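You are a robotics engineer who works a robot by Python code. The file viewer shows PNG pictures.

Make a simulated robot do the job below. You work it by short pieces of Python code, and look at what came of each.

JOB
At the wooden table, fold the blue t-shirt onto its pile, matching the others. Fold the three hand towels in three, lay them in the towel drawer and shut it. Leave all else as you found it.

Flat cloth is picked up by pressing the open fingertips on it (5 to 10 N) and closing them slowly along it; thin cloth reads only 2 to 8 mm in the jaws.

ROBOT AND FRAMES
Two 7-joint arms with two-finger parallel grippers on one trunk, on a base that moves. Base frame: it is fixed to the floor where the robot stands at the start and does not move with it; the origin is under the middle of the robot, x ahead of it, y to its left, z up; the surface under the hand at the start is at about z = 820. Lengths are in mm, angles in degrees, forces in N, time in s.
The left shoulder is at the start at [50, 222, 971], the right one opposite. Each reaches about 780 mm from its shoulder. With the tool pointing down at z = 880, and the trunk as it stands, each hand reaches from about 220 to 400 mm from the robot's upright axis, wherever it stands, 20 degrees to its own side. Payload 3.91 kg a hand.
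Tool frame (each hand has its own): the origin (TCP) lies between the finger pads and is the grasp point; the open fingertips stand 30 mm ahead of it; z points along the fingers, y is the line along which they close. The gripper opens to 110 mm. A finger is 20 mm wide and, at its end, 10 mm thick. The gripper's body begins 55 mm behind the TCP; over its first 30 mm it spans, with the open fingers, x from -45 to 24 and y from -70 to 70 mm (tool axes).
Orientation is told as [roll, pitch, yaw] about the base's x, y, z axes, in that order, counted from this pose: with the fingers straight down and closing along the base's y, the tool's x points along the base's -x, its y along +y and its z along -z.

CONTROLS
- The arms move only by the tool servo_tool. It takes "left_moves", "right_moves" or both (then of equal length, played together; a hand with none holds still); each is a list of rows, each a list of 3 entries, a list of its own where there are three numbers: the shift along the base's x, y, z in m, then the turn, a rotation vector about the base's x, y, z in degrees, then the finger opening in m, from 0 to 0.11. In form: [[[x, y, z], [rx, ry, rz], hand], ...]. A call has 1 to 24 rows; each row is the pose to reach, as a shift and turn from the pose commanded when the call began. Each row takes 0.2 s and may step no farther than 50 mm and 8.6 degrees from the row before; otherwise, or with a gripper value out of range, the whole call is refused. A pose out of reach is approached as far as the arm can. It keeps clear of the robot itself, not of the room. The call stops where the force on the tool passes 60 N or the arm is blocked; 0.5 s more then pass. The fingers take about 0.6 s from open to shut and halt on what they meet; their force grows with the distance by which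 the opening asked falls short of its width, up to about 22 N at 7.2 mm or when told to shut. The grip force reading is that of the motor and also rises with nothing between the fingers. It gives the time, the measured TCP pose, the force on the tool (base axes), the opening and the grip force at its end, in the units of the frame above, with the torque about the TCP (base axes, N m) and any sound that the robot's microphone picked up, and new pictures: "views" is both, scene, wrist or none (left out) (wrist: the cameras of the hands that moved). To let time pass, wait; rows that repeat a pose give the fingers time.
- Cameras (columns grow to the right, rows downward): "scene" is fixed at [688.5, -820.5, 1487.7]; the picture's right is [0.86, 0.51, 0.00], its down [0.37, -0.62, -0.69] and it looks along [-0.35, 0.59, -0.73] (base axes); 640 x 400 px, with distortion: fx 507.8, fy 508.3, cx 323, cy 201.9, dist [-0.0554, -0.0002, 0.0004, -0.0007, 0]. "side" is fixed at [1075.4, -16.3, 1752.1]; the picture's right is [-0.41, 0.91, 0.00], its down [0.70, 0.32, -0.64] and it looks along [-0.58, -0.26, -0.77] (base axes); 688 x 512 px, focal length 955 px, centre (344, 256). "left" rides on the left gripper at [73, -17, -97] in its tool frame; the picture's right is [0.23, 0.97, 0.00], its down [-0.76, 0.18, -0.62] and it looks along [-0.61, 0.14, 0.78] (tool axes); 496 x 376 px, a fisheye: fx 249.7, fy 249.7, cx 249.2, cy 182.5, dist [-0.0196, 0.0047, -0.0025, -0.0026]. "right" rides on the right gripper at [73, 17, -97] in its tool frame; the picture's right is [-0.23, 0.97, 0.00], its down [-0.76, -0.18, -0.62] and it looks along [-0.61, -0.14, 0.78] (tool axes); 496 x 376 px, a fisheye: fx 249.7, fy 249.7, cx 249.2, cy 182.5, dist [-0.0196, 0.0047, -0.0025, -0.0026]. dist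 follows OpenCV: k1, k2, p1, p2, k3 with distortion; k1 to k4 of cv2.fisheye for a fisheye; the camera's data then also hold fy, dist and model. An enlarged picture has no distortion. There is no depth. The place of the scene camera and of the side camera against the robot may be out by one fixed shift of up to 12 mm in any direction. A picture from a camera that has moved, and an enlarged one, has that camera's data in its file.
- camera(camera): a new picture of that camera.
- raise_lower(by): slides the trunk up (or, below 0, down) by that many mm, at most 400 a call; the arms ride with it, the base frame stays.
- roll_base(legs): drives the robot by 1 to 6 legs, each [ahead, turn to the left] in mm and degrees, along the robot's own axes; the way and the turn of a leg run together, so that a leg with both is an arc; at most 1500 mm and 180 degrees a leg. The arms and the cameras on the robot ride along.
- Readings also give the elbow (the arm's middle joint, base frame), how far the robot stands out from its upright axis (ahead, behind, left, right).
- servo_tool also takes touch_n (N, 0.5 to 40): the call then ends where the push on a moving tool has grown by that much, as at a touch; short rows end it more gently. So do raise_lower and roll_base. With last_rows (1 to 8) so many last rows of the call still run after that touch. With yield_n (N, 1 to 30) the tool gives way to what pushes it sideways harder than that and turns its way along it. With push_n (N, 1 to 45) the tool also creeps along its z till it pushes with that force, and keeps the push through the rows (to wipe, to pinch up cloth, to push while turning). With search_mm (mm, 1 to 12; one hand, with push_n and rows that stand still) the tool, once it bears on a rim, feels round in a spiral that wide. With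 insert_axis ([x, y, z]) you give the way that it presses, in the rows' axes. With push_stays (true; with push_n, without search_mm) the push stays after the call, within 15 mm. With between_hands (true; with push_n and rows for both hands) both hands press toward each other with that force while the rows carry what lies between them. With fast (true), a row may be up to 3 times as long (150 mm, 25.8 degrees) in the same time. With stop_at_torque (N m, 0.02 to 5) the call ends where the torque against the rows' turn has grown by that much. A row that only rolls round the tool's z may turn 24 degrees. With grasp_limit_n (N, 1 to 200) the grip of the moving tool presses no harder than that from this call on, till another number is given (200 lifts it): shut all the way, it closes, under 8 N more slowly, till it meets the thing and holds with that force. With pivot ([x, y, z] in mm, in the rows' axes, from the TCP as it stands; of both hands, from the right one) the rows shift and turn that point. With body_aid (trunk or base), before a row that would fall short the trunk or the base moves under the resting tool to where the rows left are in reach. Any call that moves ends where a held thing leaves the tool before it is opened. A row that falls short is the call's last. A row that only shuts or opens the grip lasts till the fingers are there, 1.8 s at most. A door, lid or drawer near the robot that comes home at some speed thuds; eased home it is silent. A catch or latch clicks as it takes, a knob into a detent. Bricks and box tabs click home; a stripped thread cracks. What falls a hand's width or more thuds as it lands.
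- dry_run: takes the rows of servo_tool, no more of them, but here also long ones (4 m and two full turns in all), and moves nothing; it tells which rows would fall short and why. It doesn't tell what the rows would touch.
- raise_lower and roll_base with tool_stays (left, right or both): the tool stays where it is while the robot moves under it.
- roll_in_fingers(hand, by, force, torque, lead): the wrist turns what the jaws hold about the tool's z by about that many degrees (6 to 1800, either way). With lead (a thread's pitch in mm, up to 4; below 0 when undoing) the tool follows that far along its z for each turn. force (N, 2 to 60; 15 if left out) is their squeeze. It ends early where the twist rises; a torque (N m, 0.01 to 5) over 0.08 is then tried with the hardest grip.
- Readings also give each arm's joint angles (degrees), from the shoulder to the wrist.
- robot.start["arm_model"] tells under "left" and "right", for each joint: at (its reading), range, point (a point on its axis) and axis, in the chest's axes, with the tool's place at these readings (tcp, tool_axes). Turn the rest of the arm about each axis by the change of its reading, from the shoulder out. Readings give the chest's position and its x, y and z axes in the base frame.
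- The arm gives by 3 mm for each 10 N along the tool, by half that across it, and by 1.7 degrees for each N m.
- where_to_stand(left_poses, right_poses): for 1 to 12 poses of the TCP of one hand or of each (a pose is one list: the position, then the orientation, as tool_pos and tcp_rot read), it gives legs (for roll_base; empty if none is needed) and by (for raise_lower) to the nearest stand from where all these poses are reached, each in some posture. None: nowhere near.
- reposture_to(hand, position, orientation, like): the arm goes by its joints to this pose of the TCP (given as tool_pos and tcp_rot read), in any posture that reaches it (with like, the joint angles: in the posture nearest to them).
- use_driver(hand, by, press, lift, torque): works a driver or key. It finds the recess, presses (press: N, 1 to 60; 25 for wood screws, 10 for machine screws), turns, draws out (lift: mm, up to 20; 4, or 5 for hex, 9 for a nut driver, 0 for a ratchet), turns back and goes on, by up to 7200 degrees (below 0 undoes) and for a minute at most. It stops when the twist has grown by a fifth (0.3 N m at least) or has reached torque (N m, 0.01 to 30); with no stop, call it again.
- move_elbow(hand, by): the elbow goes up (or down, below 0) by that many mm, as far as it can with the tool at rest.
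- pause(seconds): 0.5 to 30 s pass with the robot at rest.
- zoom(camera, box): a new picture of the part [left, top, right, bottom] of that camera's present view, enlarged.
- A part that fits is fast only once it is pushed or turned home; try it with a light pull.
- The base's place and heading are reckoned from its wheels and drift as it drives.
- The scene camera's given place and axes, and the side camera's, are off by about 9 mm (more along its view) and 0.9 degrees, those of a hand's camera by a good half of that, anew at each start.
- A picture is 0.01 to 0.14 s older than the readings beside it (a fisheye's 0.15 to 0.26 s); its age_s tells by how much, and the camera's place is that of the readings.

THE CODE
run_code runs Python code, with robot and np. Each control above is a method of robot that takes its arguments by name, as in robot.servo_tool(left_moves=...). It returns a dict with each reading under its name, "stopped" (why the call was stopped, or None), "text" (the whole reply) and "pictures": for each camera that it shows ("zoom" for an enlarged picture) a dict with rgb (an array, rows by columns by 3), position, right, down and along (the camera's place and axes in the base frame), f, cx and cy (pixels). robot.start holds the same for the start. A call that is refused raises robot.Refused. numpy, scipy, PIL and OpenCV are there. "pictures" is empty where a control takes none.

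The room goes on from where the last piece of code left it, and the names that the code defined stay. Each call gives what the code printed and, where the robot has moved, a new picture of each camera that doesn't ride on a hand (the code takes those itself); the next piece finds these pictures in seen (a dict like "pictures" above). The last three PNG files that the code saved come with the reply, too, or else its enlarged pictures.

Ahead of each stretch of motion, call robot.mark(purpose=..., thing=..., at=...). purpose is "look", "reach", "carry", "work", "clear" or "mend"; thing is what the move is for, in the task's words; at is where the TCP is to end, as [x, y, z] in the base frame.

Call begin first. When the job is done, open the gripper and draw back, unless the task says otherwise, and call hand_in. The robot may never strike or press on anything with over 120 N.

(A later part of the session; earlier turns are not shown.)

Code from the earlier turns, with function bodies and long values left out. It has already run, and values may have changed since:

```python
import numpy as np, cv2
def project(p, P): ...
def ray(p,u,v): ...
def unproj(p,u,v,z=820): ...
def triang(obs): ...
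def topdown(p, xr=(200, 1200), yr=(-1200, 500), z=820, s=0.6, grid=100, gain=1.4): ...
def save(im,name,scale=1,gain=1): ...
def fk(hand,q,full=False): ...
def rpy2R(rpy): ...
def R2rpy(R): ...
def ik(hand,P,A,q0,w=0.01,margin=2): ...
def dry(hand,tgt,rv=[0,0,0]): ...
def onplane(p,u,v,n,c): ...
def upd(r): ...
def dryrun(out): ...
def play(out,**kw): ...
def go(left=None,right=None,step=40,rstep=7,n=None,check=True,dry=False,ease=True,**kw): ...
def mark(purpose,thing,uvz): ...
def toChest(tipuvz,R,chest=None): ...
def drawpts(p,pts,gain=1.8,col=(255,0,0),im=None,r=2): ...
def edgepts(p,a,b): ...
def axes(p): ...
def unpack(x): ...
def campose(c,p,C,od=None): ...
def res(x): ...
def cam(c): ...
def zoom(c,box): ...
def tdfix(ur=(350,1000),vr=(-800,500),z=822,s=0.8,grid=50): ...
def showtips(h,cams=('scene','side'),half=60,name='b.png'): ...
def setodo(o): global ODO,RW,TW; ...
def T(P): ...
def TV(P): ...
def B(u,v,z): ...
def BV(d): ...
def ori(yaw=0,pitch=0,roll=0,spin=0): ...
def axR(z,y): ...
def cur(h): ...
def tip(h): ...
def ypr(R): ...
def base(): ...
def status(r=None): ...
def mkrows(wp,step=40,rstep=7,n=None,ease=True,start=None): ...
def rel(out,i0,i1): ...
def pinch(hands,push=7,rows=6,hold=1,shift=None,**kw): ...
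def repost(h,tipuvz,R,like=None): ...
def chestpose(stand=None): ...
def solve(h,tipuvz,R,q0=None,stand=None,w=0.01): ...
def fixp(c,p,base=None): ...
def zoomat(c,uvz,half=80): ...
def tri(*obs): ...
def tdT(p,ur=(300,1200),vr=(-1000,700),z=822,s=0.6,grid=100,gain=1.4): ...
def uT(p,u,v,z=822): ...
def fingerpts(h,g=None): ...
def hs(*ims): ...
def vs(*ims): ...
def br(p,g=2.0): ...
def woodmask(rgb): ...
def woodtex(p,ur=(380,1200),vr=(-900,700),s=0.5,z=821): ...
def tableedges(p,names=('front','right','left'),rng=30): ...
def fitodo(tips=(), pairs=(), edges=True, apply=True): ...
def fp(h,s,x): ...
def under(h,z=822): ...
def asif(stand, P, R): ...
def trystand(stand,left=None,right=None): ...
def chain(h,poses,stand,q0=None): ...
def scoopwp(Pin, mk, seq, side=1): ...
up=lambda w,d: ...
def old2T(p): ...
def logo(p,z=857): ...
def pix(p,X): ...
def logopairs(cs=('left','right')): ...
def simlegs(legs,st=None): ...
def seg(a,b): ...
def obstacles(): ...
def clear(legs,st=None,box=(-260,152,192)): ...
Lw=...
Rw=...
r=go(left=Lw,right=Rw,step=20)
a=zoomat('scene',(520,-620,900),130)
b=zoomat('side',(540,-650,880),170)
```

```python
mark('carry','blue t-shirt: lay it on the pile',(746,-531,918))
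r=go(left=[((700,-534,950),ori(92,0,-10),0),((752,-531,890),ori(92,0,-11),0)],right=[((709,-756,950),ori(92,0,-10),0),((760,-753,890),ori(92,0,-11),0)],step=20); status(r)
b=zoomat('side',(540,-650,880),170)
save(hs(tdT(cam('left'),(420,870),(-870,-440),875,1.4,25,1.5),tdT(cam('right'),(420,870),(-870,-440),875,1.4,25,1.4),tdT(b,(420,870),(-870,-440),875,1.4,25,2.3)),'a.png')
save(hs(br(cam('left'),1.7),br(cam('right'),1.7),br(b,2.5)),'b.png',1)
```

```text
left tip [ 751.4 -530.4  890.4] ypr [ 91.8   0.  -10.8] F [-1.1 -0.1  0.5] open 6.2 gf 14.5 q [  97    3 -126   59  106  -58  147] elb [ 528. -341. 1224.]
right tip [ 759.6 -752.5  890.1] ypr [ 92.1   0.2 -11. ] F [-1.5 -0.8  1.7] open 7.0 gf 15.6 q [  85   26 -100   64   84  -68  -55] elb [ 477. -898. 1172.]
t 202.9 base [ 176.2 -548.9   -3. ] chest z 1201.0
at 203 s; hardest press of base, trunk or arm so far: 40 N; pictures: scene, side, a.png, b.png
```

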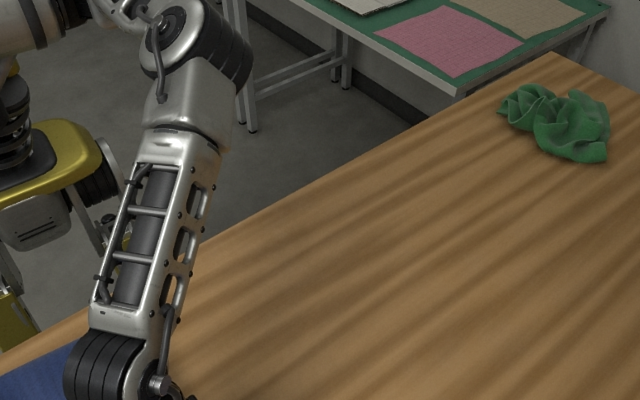

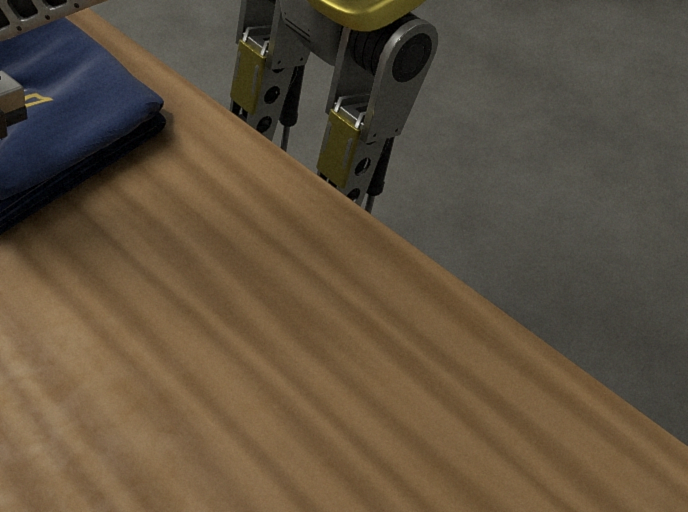

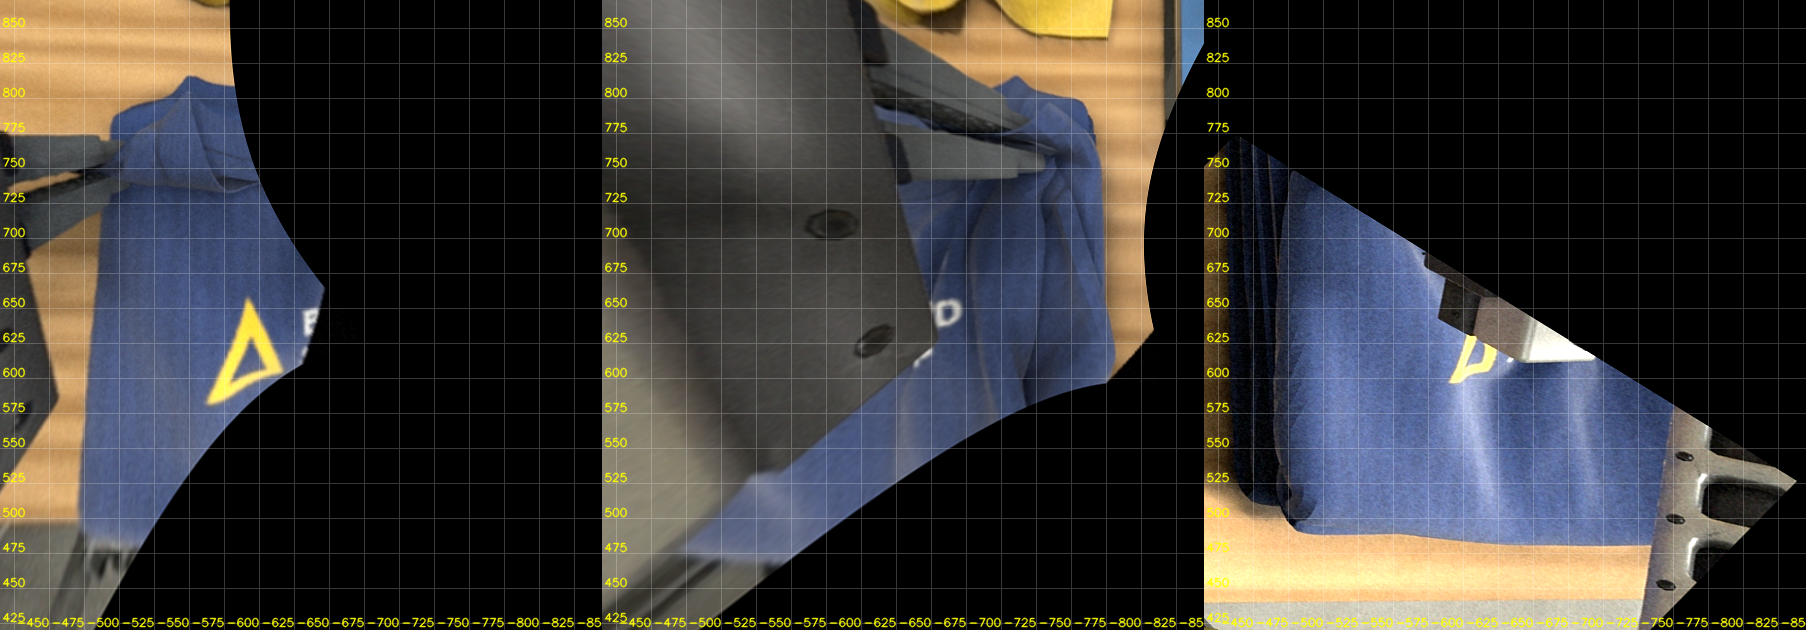

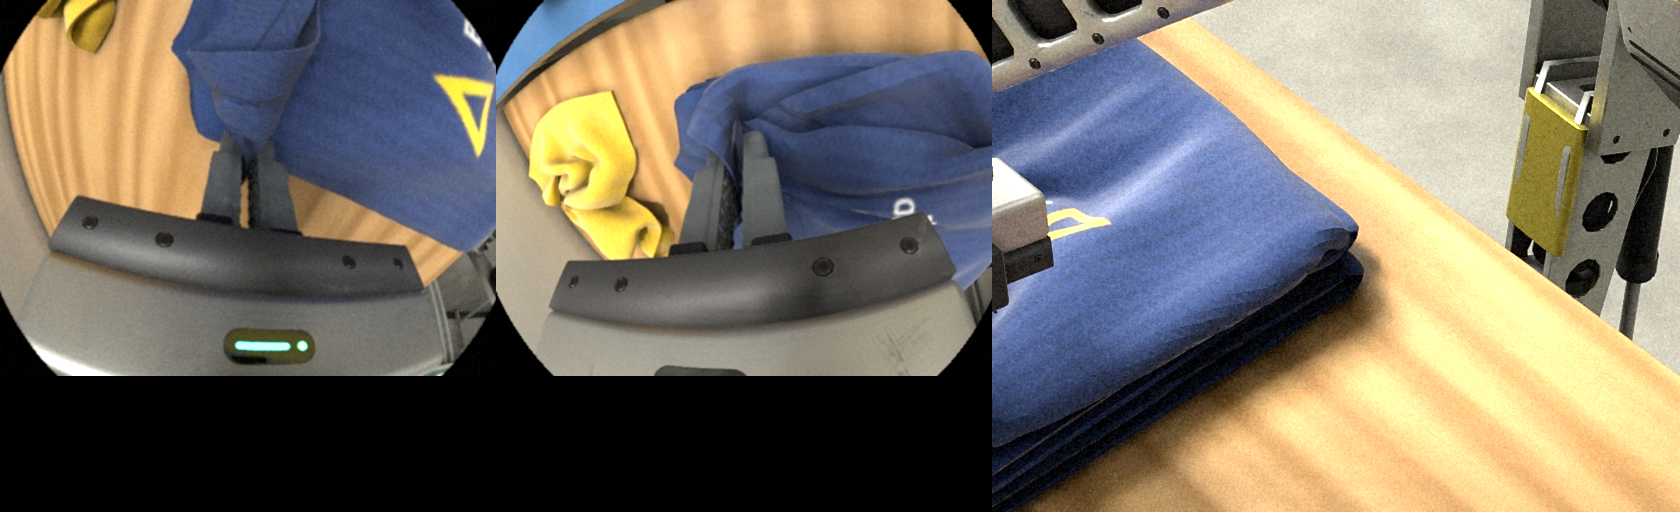

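```python
mark('carry','blue t-shirt: set it on the pile',(754,-535,900))
r=go(left=[((757,-534,871),ori(92,0,-8),0)],right=[((766,-756,871),ori(92,0,-8),0)],step=12); status(r)
mark('clear','blue t-shirt',(740,-500,1040))
r=go(left=[((767,-534,870),None,24),((790,-533,876),ori(92,0,-14),34),((792,-530,910),ori(88,0,-16),40),((730,-490,1010),ori(60,-6,-12),60)],
     right=[((776,-756,870),None,24),((799,-755,876),ori(92,0,-14),34),((801,-755,910),ori(88,0,-16),40),((730,-770,1010),ori(60,-6,-12),60)],step=22); status(r)
save(hs(tdT(cam('left'),(420,870),(-870,-440),875,1.4,25,1.5),tdT(cam('right'),(420,870),(-870,-440),875,1.4,25,1.4)),'a.png')
b=zoomat('side',(600,-650,880),200)
save(hs(br(cam('left'),1.7),br(cam('right'),1.7),br(b,2.5)),'b.png',1)
```

```text
left tip [ 757.6 -534.2  873.8] ypr [92.2  0.3 -8.5] F [-0.8 -0.5  5.4] open 6.2 gf 14.8 q [  92    1 -124   50  108  -60  142] elb [ 528. -355. 1200.]
right tip [ 766.6 -756.   874.6] ypr [92.  -0.2 -8.1] F [-0.9 -1.5  5.9] open 7.4 gf 16.0 q [ 82  22 -99  55  87 -69 -61] elb [ 484. -880. 1160.]
t 204.2 base [ 176.2 -548.9   -3. ] chest z 1201.2
left tip [ 729.8 -490.  1007.5] ypr [ 59.8  -6.3 -11.4] F [0.7 0.4 1. ] open 60.8 gf 0.0 q [ 112   16 -121   79  106  -65  118] elb [ 506. -273. 1302.]
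right tip [ 729.3 -770.7 1006.5] ypr [ 59.9  -5.8 -11.8] F [-0.6 -1.3  1.7] open 58.9 gf 0.1 q [ 96  36 -96  81  86 -79 -17] elb [ 451. -943. 1227.]
t 207.3 base [ 176.2 -548.9   -3. ] chest z 1200.8
at 207 s; hardest press of base, trunk or arm so far: 40 N; pictures: scene, side, a.png, b.png
```

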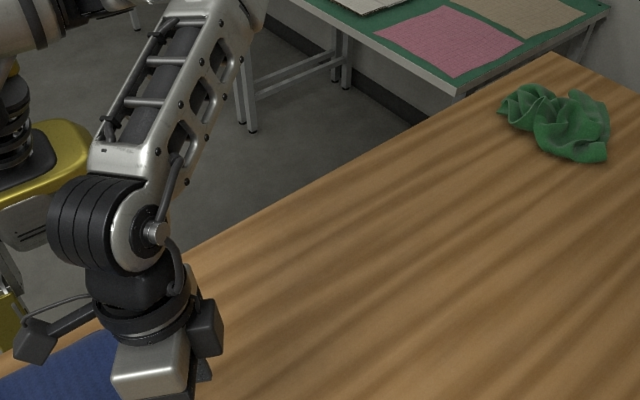

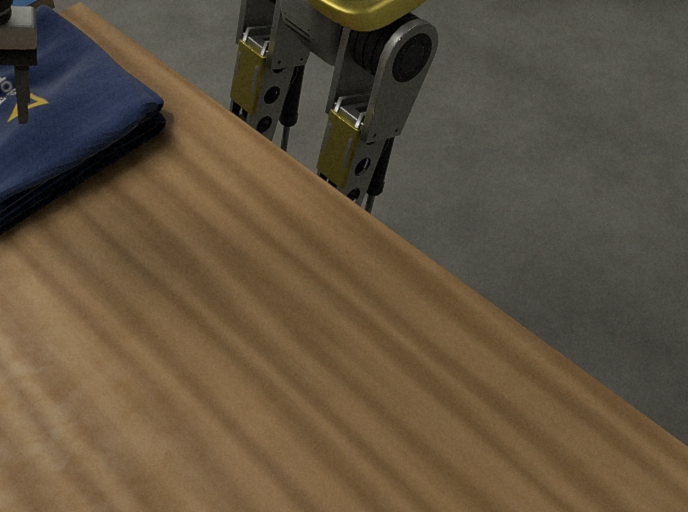

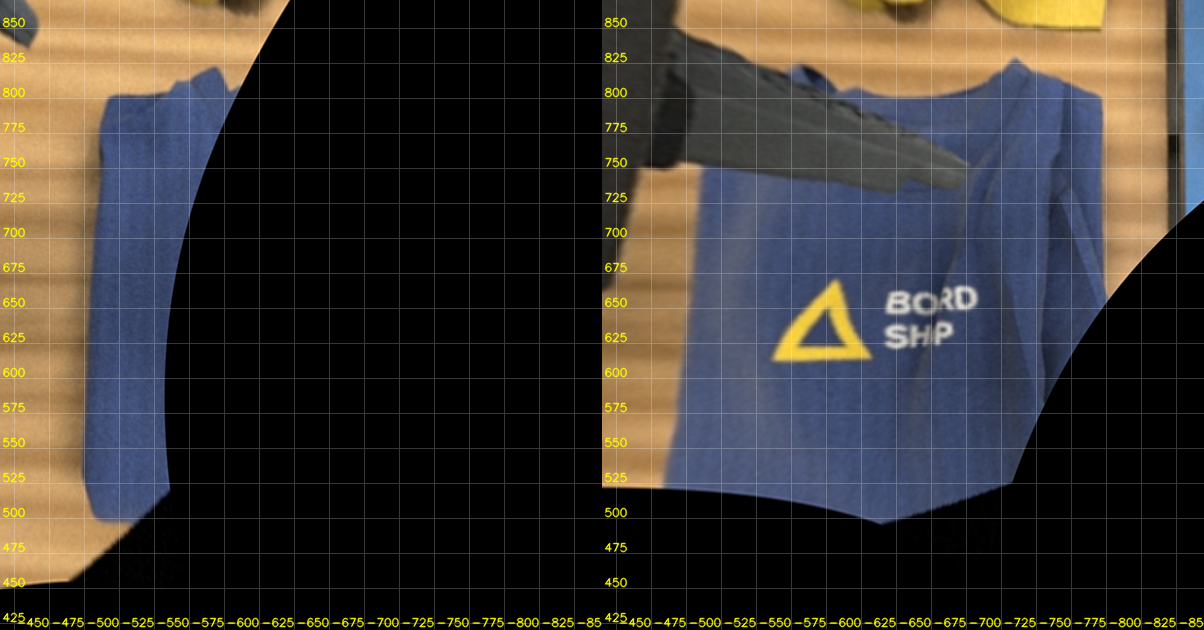

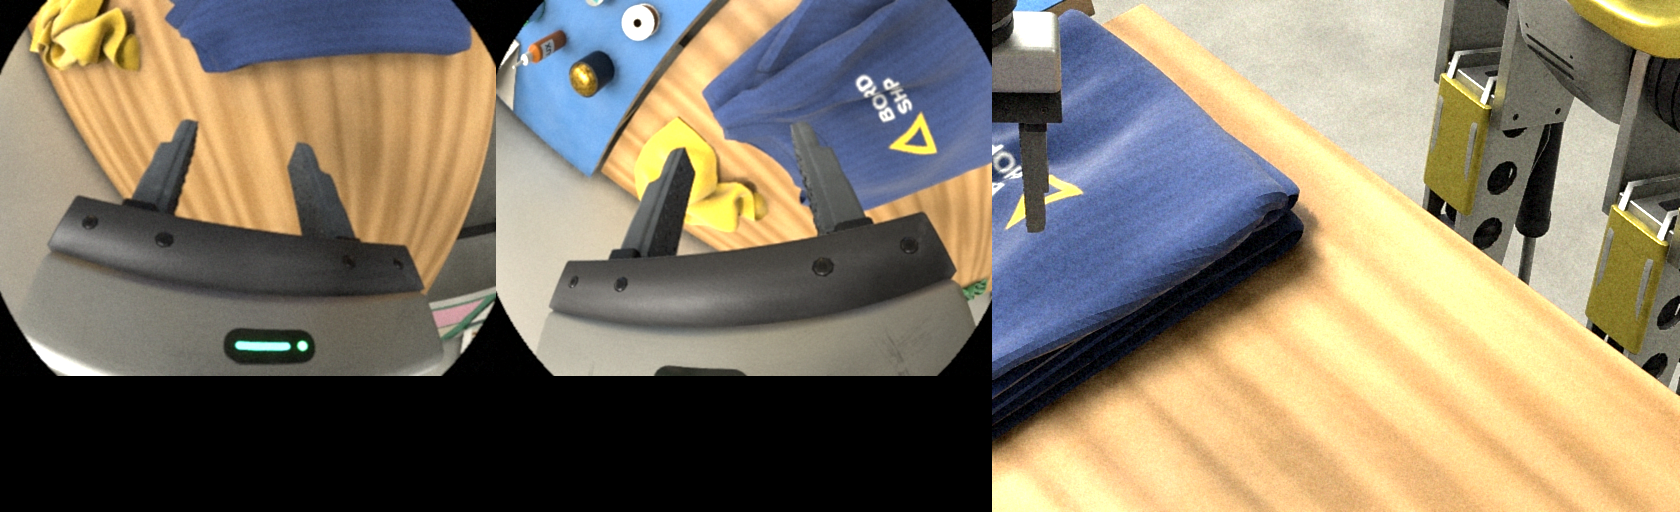

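```python
a=zoom('right',[190,0,496,215]); b=zoom('side',[0,0,180,235]); c=zoom('left',[150,0,496,90])
save(br(a,1.6),'z1.png',1.8); save(br(b,2.6),'z2.png',1.4); save(br(c,1.7),'z3.png',1.8)
```

```text
at 207 s; hardest press of base, trunk or arm so far: 40 N; pictures: z1.png, z2.png, z3.png
```

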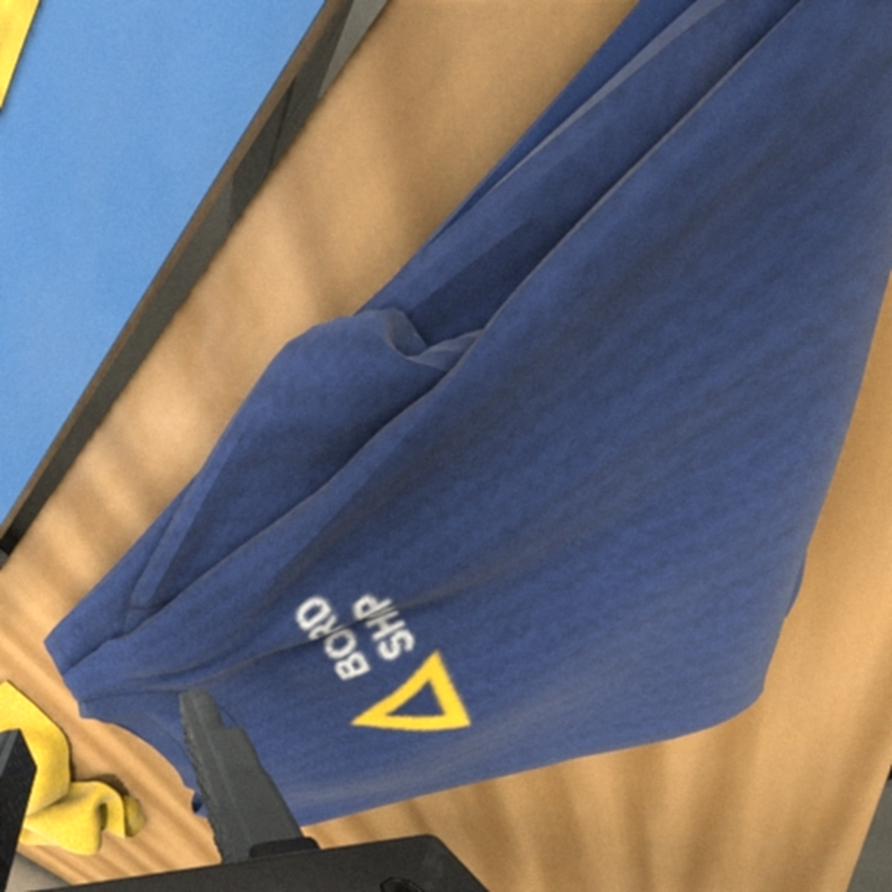

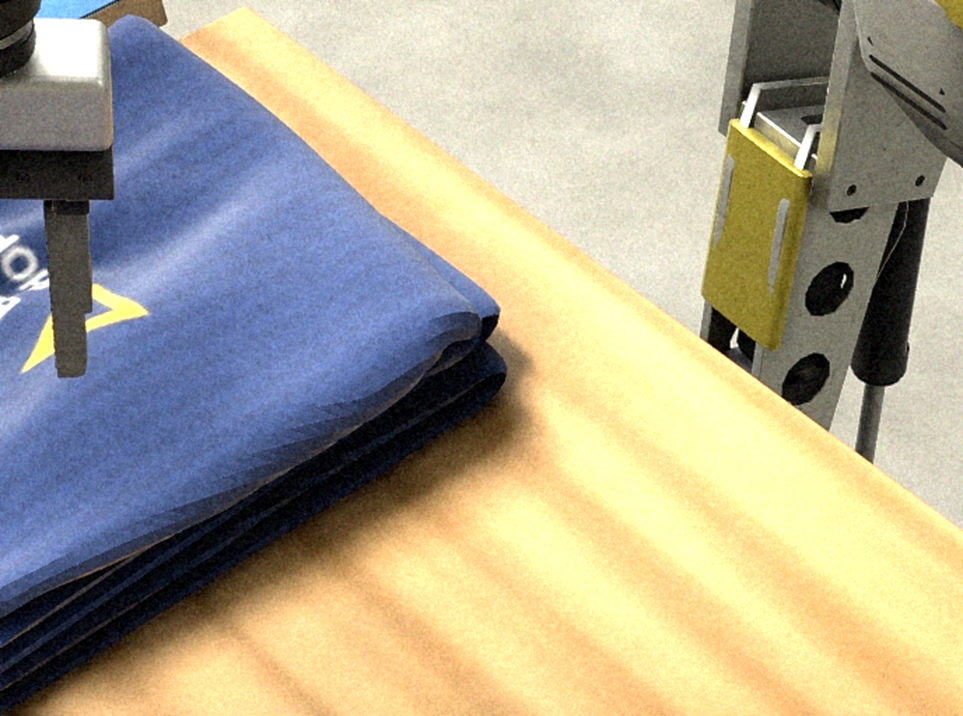

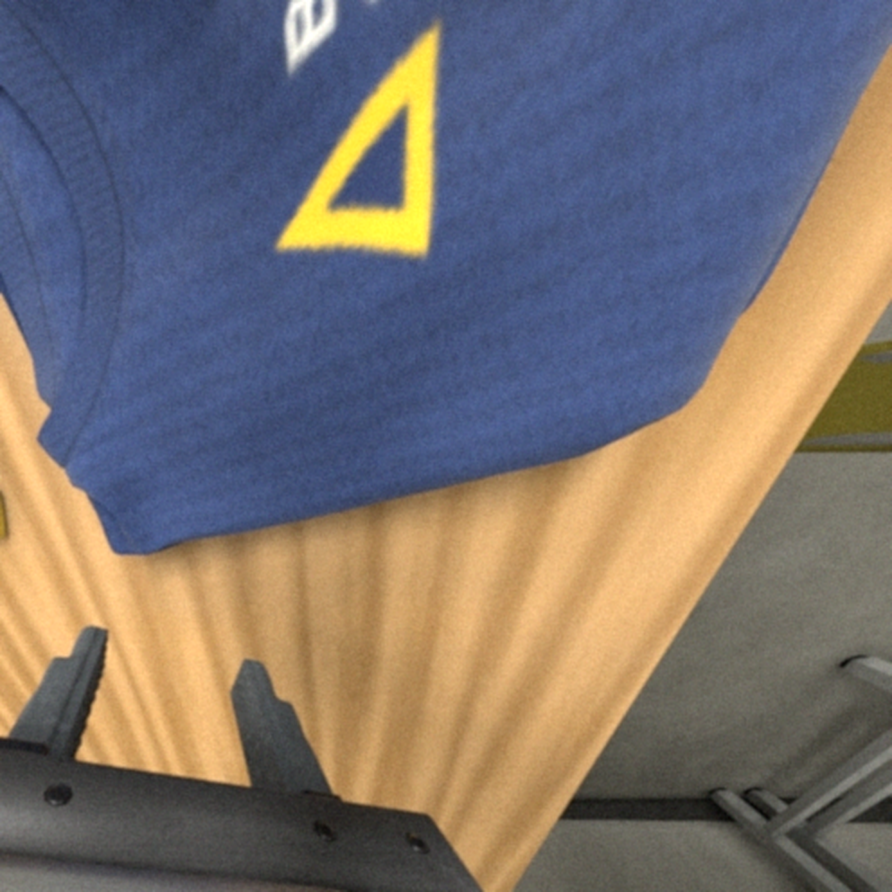

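```python
k=1.8
print('apex',tri((a,353/k,723/k),(c,276/k,248/k),(b,22/1.4,372/1.4)))
print('base L',tri((a,469/k,724/k),(c,428/k,256/k),(b,148/1.4,314/1.4)))
print('base R',tri((a,438/k,651/k),(c,440/k,20/k)))
print('near-left corner',tri((a,762/k,692/k),(c,690/k,403/k)))
for z in (870,885): print(z,'top right edge',[uT(a,x/k,y/k,z)[:2] for x,y in[(800,0),(640,155),(480,335),(300,500),(130,635)]],'sleeve',[uT(a,x/k,y/k,z)[:2] for x,y in[(385,310),(285,348),(200,470),(47,642)]],'low',[uT(a,x/k,y/k,z)[:2] for x,y in[(640,0),(450,215)]])
```

```text
apex (array([ 669. , -613.5,  882.4]), array([0.7, 1.7, 1.3]))
base L (array([ 616.2, -588.3,  898.5]), array([0.8, 1. , 0.9]))
base R (array([ 615.6, -640.5,  886.8]), array([0.3, 0.3]))
near-left corner (array([ 500.3, -508.7,  879.5]), array([0.8, 0.8]))
870 top right edge [array([ 501.7, -769. ]), array([ 528.5, -767.1]), array([ 568.1, -757.2]), array([ 638.5, -753.3]), array([ 751.6, -757.7])] sleeve [array([ 590.2, -788.1]), array([ 620.6, -805.5]), array([ 667.7, -797.2]), array([ 801.4, -793. ])] low [array([ 527.4, -797.4]), array([ 568.8, -794.7])]
885 top right edge [array([ 510.9, -772.1]), array([ 536.1, -770.3]), array([ 573.3, -761. ]), array([ 639.3, -757.4]), array([ 745.4, -761.5])] sleeve [array([ 593.9, -790.1]), array([ 622.5, -806.3]), array([ 666.7, -798.5]), array([ 792.1, -794.6])] low [array([ 535.1, -798.8]), array([ 573.9, -796.3])]
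at 207 s; hardest press of base, trunk or arm so far: 40 N; pictures: none, as the robot has not moved
```

```python
ya=zoomat('left',(1010,-670,850),150); yb=zoomat('right',(1010,-670,850),150)
save(hs(br(ya,1.3),br(yb,1.2)),'a.png',1.7)
```

```text
at 207 s; hardest press of base, trunk or arm so far: 40 N; pictures: a.png
```

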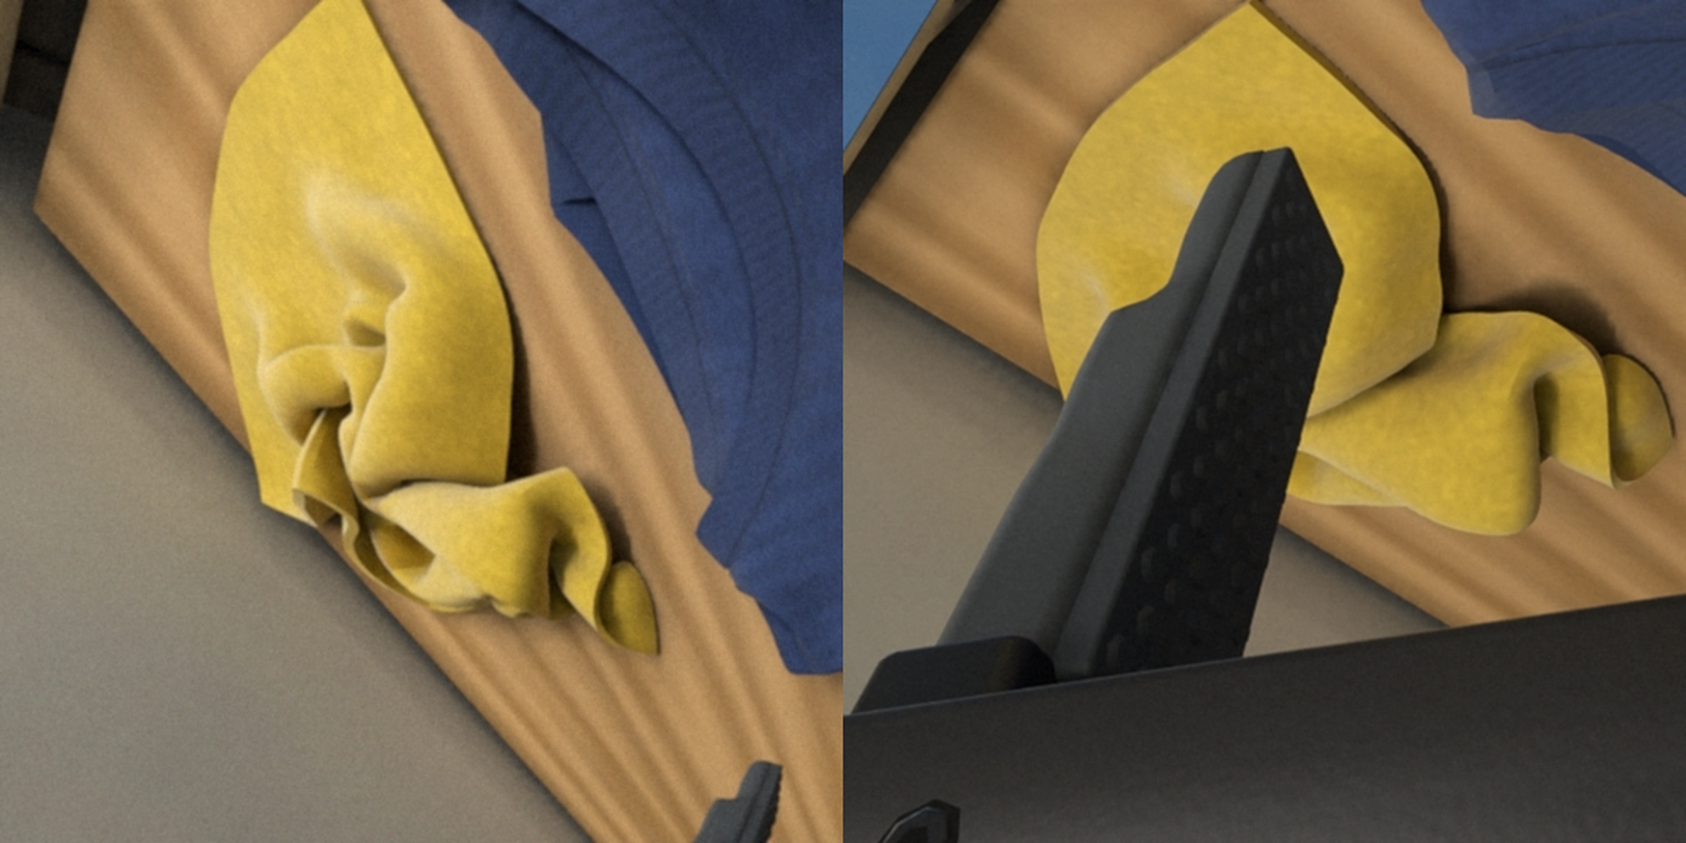

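```python
k=1.7
print('C',tri((ya,566/k,467/k),(yb,(1530-843)/k,312/k)))
print('D',tri((ya,658/k,655/k),(yb,(1673-843)/k,436/k)))
print('curl',tri((ya,598/k,620/k),(yb,(1616-843)/k,487/k)))
print('A',uT(yb,(1252-843)/k,2/k,824))
yc=zoomat('left',(945,-610,850),70); yd=zoomat('right',(945,-610,850),70)
save(hs(br(yc,1.3),br(yd,1.2)),'a.png',1.5)
```

```text
C (array([ 904.1, -649. ,  840.8]), array([1.1, 1.1]))
D (array([ 926.9, -546.8,  822.6]), array([0.2, 0.2]))
curl (array([ 920.6, -578.3,  868.8]), array([1.7, 1.7]))
A [ 892.3 -789.2  824. ]
at 207 s; hardest press of base, trunk or arm so far: 40 N; pictures: a.png
```

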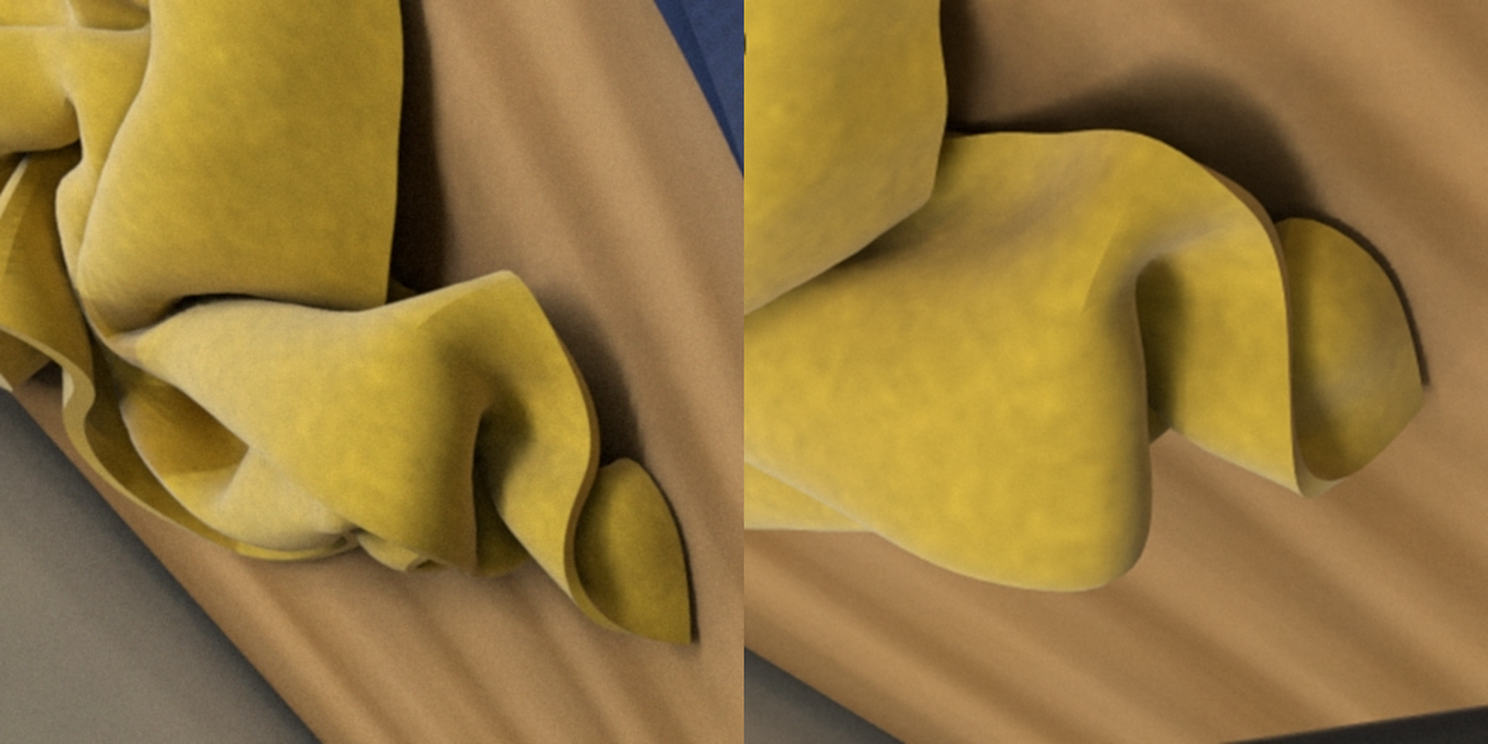

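```python
legs=[[-85,0],[-10,84],[420,0],[150,-81],[20,0]]
clear(legs)
mark('reach','yellow hand towel',(680,-250,1080))
r=go(left=[((590,-350,1050),ori(0,-10,0),60)],right=[((570,-770,1050),ori(0,-10,0),60)]); status(r)
pS=cam('right'); pSl=cam('left')
save(hs(tdT(pS,(420,870),(-870,-440),878,1.4,25,1.4),tdT(pSl,(420,870),(-870,-440),878,1.4,25,1.5)),'a.png')
```

```text
end [274.9 -45.9  -0. ] {'handle': (26, 31, 192), 'drawer': (62, -3, -3), 'rail': (129, 37, 38), 'green': (668, 142, 179), 'blue': (173, 202, 642), 'legR': (114, 173, 562)}
left tip [ 590.1 -350.5 1049.7] ypr [ -0.  -10.3  -0.3] F [-0.8 -1.3 -0.7] open 60.8 gf 0.1 q [ 129   53 -122  120  100  -74   64] elb [ 400. -108. 1312.]
right tip [ 570.6 -770.1 1050. ] ypr [ -0.  -10.3  -0.1] F [-0.2 -2.1  0.5] open 58.9 gf 0.1 q [106  55 -95 120  93 -88  61] elb [  377. -1012.  1249.]
t 209.8 base [ 176.2 -549.    -3. ] chest z 1200.1
at 210 s; hardest press of base, trunk or arm so far: 40 N; pictures: scene, side, a.png
```

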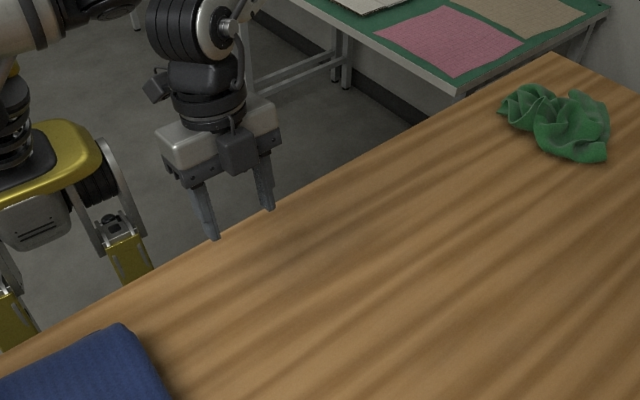

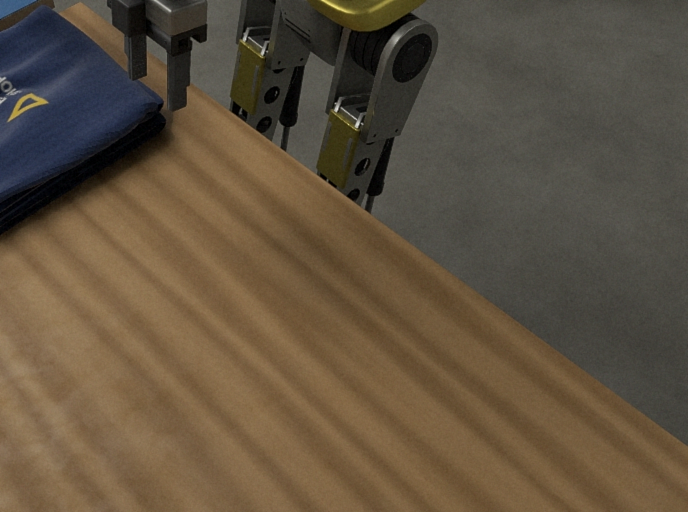

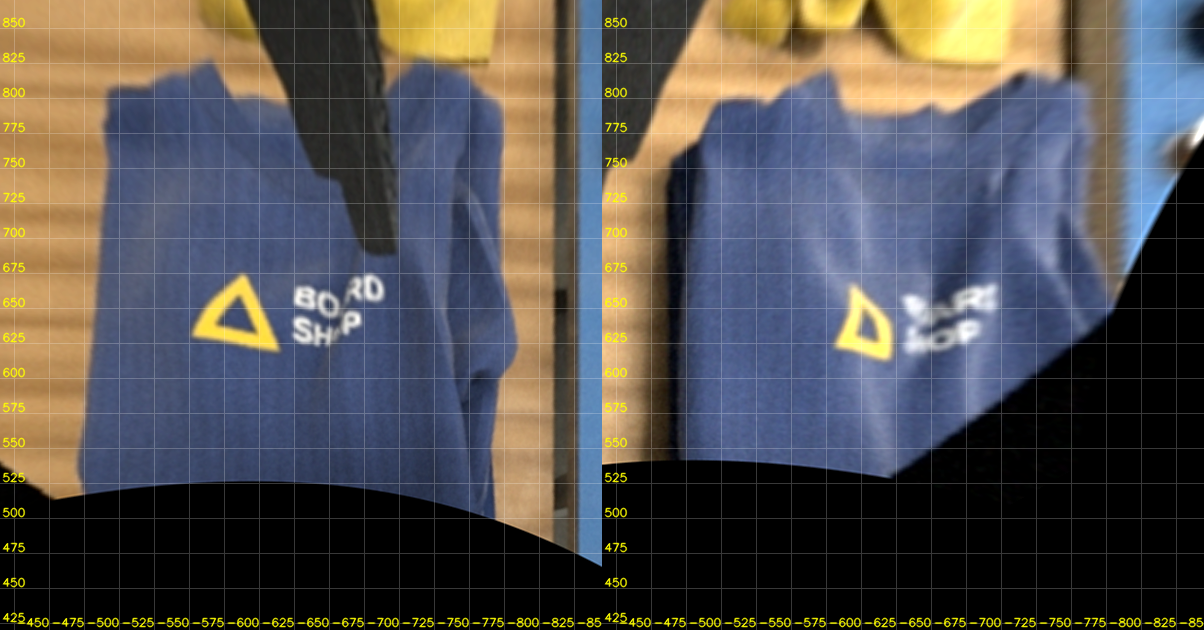

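```python
legs=[[-85,0],[-10,85],[462,0],[145,-82]]
clear(legs)
mark('reach','yellow hand towel',(655,-210,1080))
r=upd(robot.roll_base(legs=legs)); status(r)
za=zoomat('scene',tip('left'),60); zb=zoomat('scene',tip('right'),60); zc=zoomat('side',tip('right'),60)
save(hs(drawpts(za,fingerpts('left'),2),drawpts(zb,fingerpts('right'),2),drawpts(zc,fingerpts('right'),2)),'b.png',0.9)
for h,z in(('left',za),('right',zb),('right',zc)): print(h,[np.round(project(z,q)[:2]).astype(int).tolist() for q in fingerpts(h)])
```

```text
end [249.2  -5.7  -0. ] {'handle': (26, 30, 232), 'drawer': (62, 37, 37), 'rail': (129, 40, 63), 'green': (669, 102, 139), 'blue': (173, 197, 683), 'legR': (114, 173, 603)}
left tip [ 662.5  195.8 1049.1] ypr [  2.3 -10.   -0.2] F [-1.2 -0.5  0.1] open 60.8 gf 0.1 q [ 129   53 -123  120  101  -74   64] elb [ 465.  431. 1314.]
right tip [ 657.1 -224.5 1049.7] ypr [  2.1 -10.3  -0.1] F [-0.6 -0.4  1.6] open 58.9 gf 0.1 q [105  55 -95 120  93 -88  61] elb [ 471. -474. 1249.]
t 220.6 base [250.9 -14.6  -0.8] chest z 1200.8
left [[290, 251], [220, 230], [200, 243], [270, 265], [405, 172], [337, 153], [355, 141], [423, 159]]
right [[270, 260], [224, 230], [199, 246], [244, 277], [411, 167], [365, 140], [388, 126], [434, 152]]
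right [[229, 210], [296, 177], [269, 157], [201, 189], [395, 338], [462, 303], [491, 325], [424, 361]]
at 221 s; hardest press of base, trunk or arm so far: 40 N; pictures: scene, side, b.png
```

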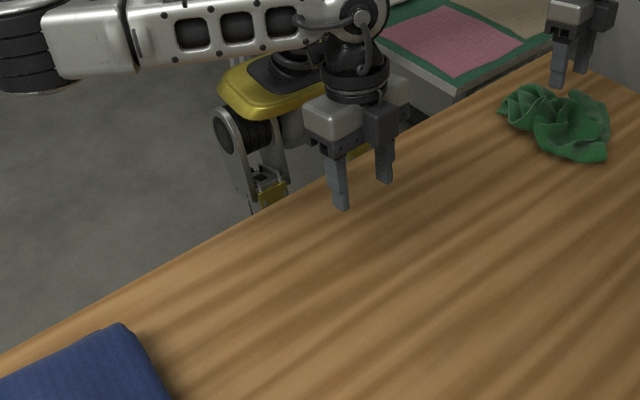

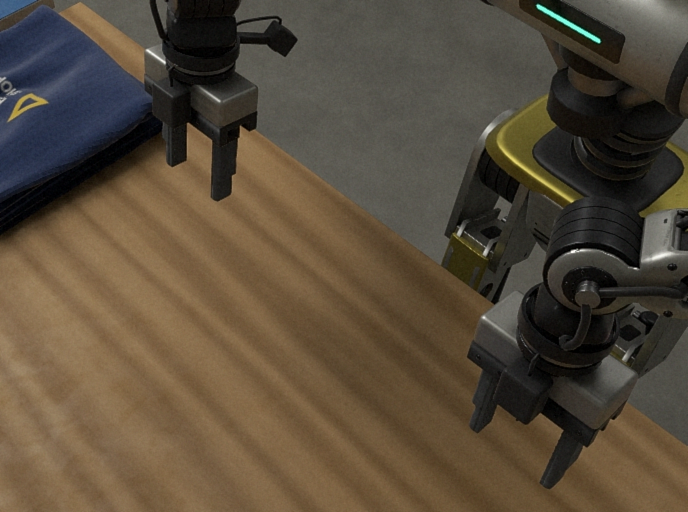

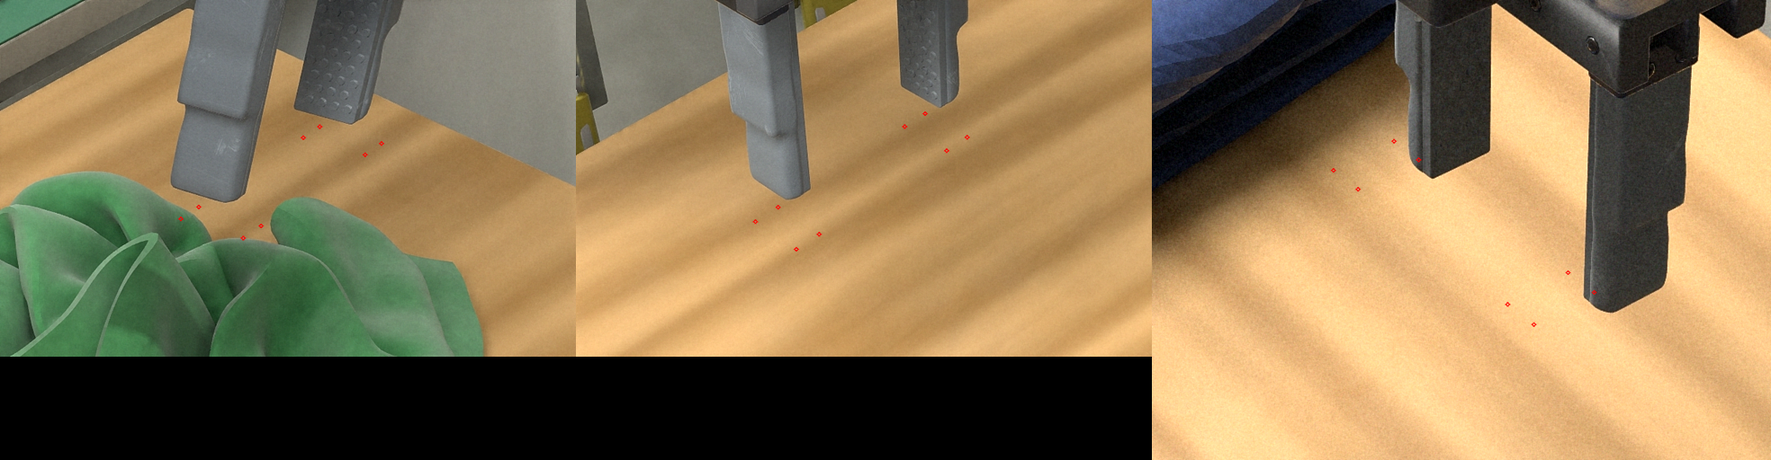

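```python
FL=fingerpts('left'); FR=fingerpts('right'); k=0.9
x=fitodo(tips=[(za,FL[4],351/k,123/k),(za,FL[5],295/k,108/k),(za,FL[0],246/k,194/k),(zb,FR[4],(940-576)/k,107/k),(zb,FR[5],(901-576)/k,86/k),(zb,FR[0],(810-576)/k,189/k),
 (zc,FR[0],(1432-1152)/k,178/k),(zc,FR[1],(1490-1152)/k,150/k),(zc,FR[4],(1584-1152)/k,296/k)],edges=False); status()
ga=zoomat('left',(590,430,850),150); gb=zoomat('scene',(590,430,850),105)
save(hs(br(ga,2.2),br(gb,2.2)),'a.png',1.6)
save(hs(br(cam('left'),1.6),br(cam('right'),1.6)),'b.png',1.3)
```

```text
edges [] corr [-13.9  15.1  -0.5] rms 0.52
left tip [ 650.5  207.1 1049.1] ypr [  1.8 -10.   -0.2] F [-1.2 -0.4  0.1] open 60.8 gf 0.1 q [ 129   53 -123  120  101  -74   64] elb [ 455.  444. 1314.]
right tip [ 641.3 -213.1 1049.7] ypr [  1.6 -10.3  -0.1] F [-0.6 -0.4  1.6] open 58.9 gf 0.1 q [105  55 -95 120  93 -88  61] elb [ 453. -461. 1249.]
t 220.6 base [237.    0.5  -1.3] chest z 1200.8
at 221 s; hardest press of base, trunk or arm so far: 40 N; pictures: a.png, b.png
```

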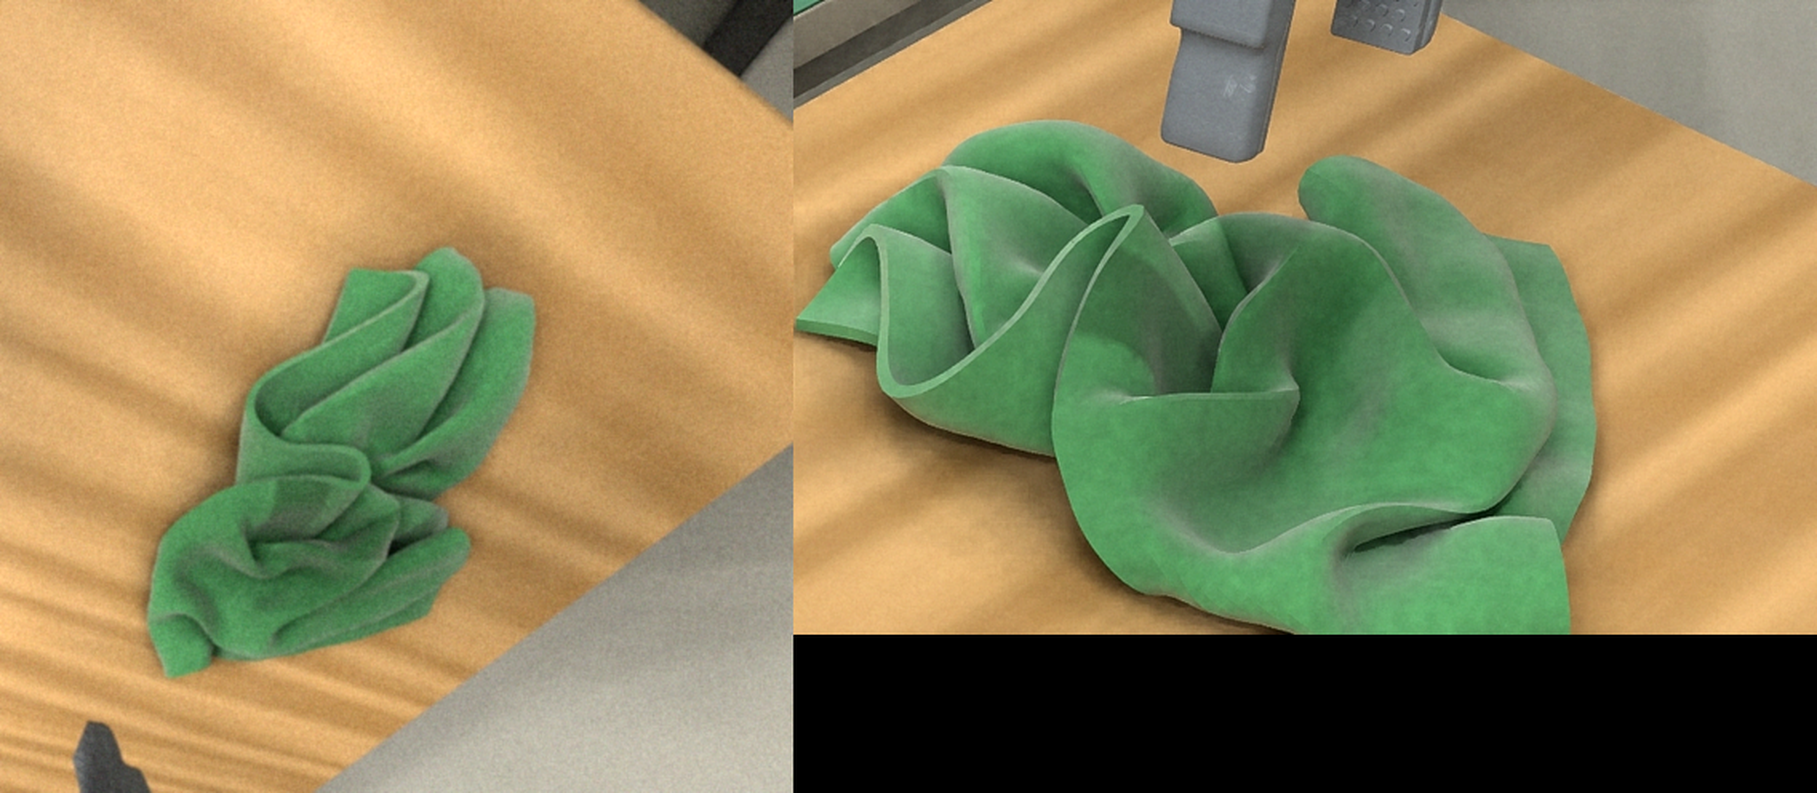

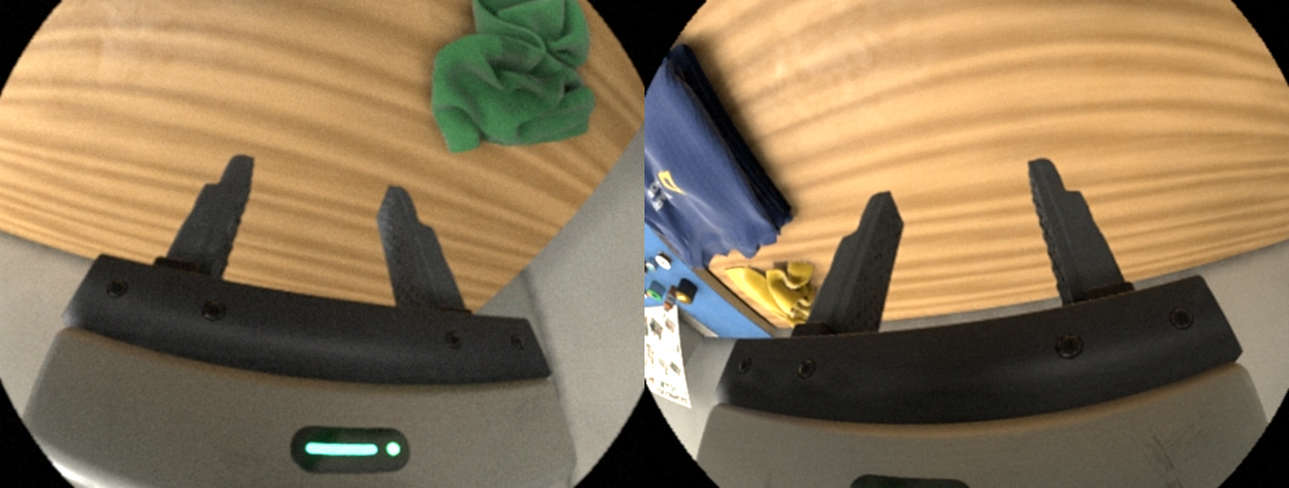

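```python
import inspect,time
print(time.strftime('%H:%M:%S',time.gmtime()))
ps=cam('scene'); pd=cam('side'); pl=cam('left'); pr=cam('right')
save(ps['rgb'],'a_scene',2); save(pd['rgb'],'a_side',2)
save(hs([pl['rgb'],pr['rgb']]) if True else None,'a_hands',1.6)
print(base(), tip('left'), tip('right'))
```

```text
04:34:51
Traceback (most recent call last):
  File "code88", line 4, in <module>
    save(ps['rgb'],'a_scene',2); save(pd['rgb'],'a_side',2)
    ~~~~^^^^^^^^^^^^^^^^^^^^^^^
ValueError: unknown file extension:
at 221 s; hardest press of base, trunk or arm so far: 40 N; pictures: none, as the robot has not moved
```

```python
save(ps['rgb'],'a_scene.png',2); save(pd['rgb'],'a_side.png',2)
save(hs(pl['rgb'],pr['rgb']),'a_hands.png',1.6)
print(base(), tip('left'), tip('right'))
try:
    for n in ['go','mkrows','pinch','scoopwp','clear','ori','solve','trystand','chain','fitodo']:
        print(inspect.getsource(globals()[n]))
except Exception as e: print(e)
```

```text
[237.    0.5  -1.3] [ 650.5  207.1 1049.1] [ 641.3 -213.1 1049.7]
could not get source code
at 221 s; hardest press of base, trunk or arm so far: 40 N; pictures: a_scene.png, a_side.png, a_hands.png
```

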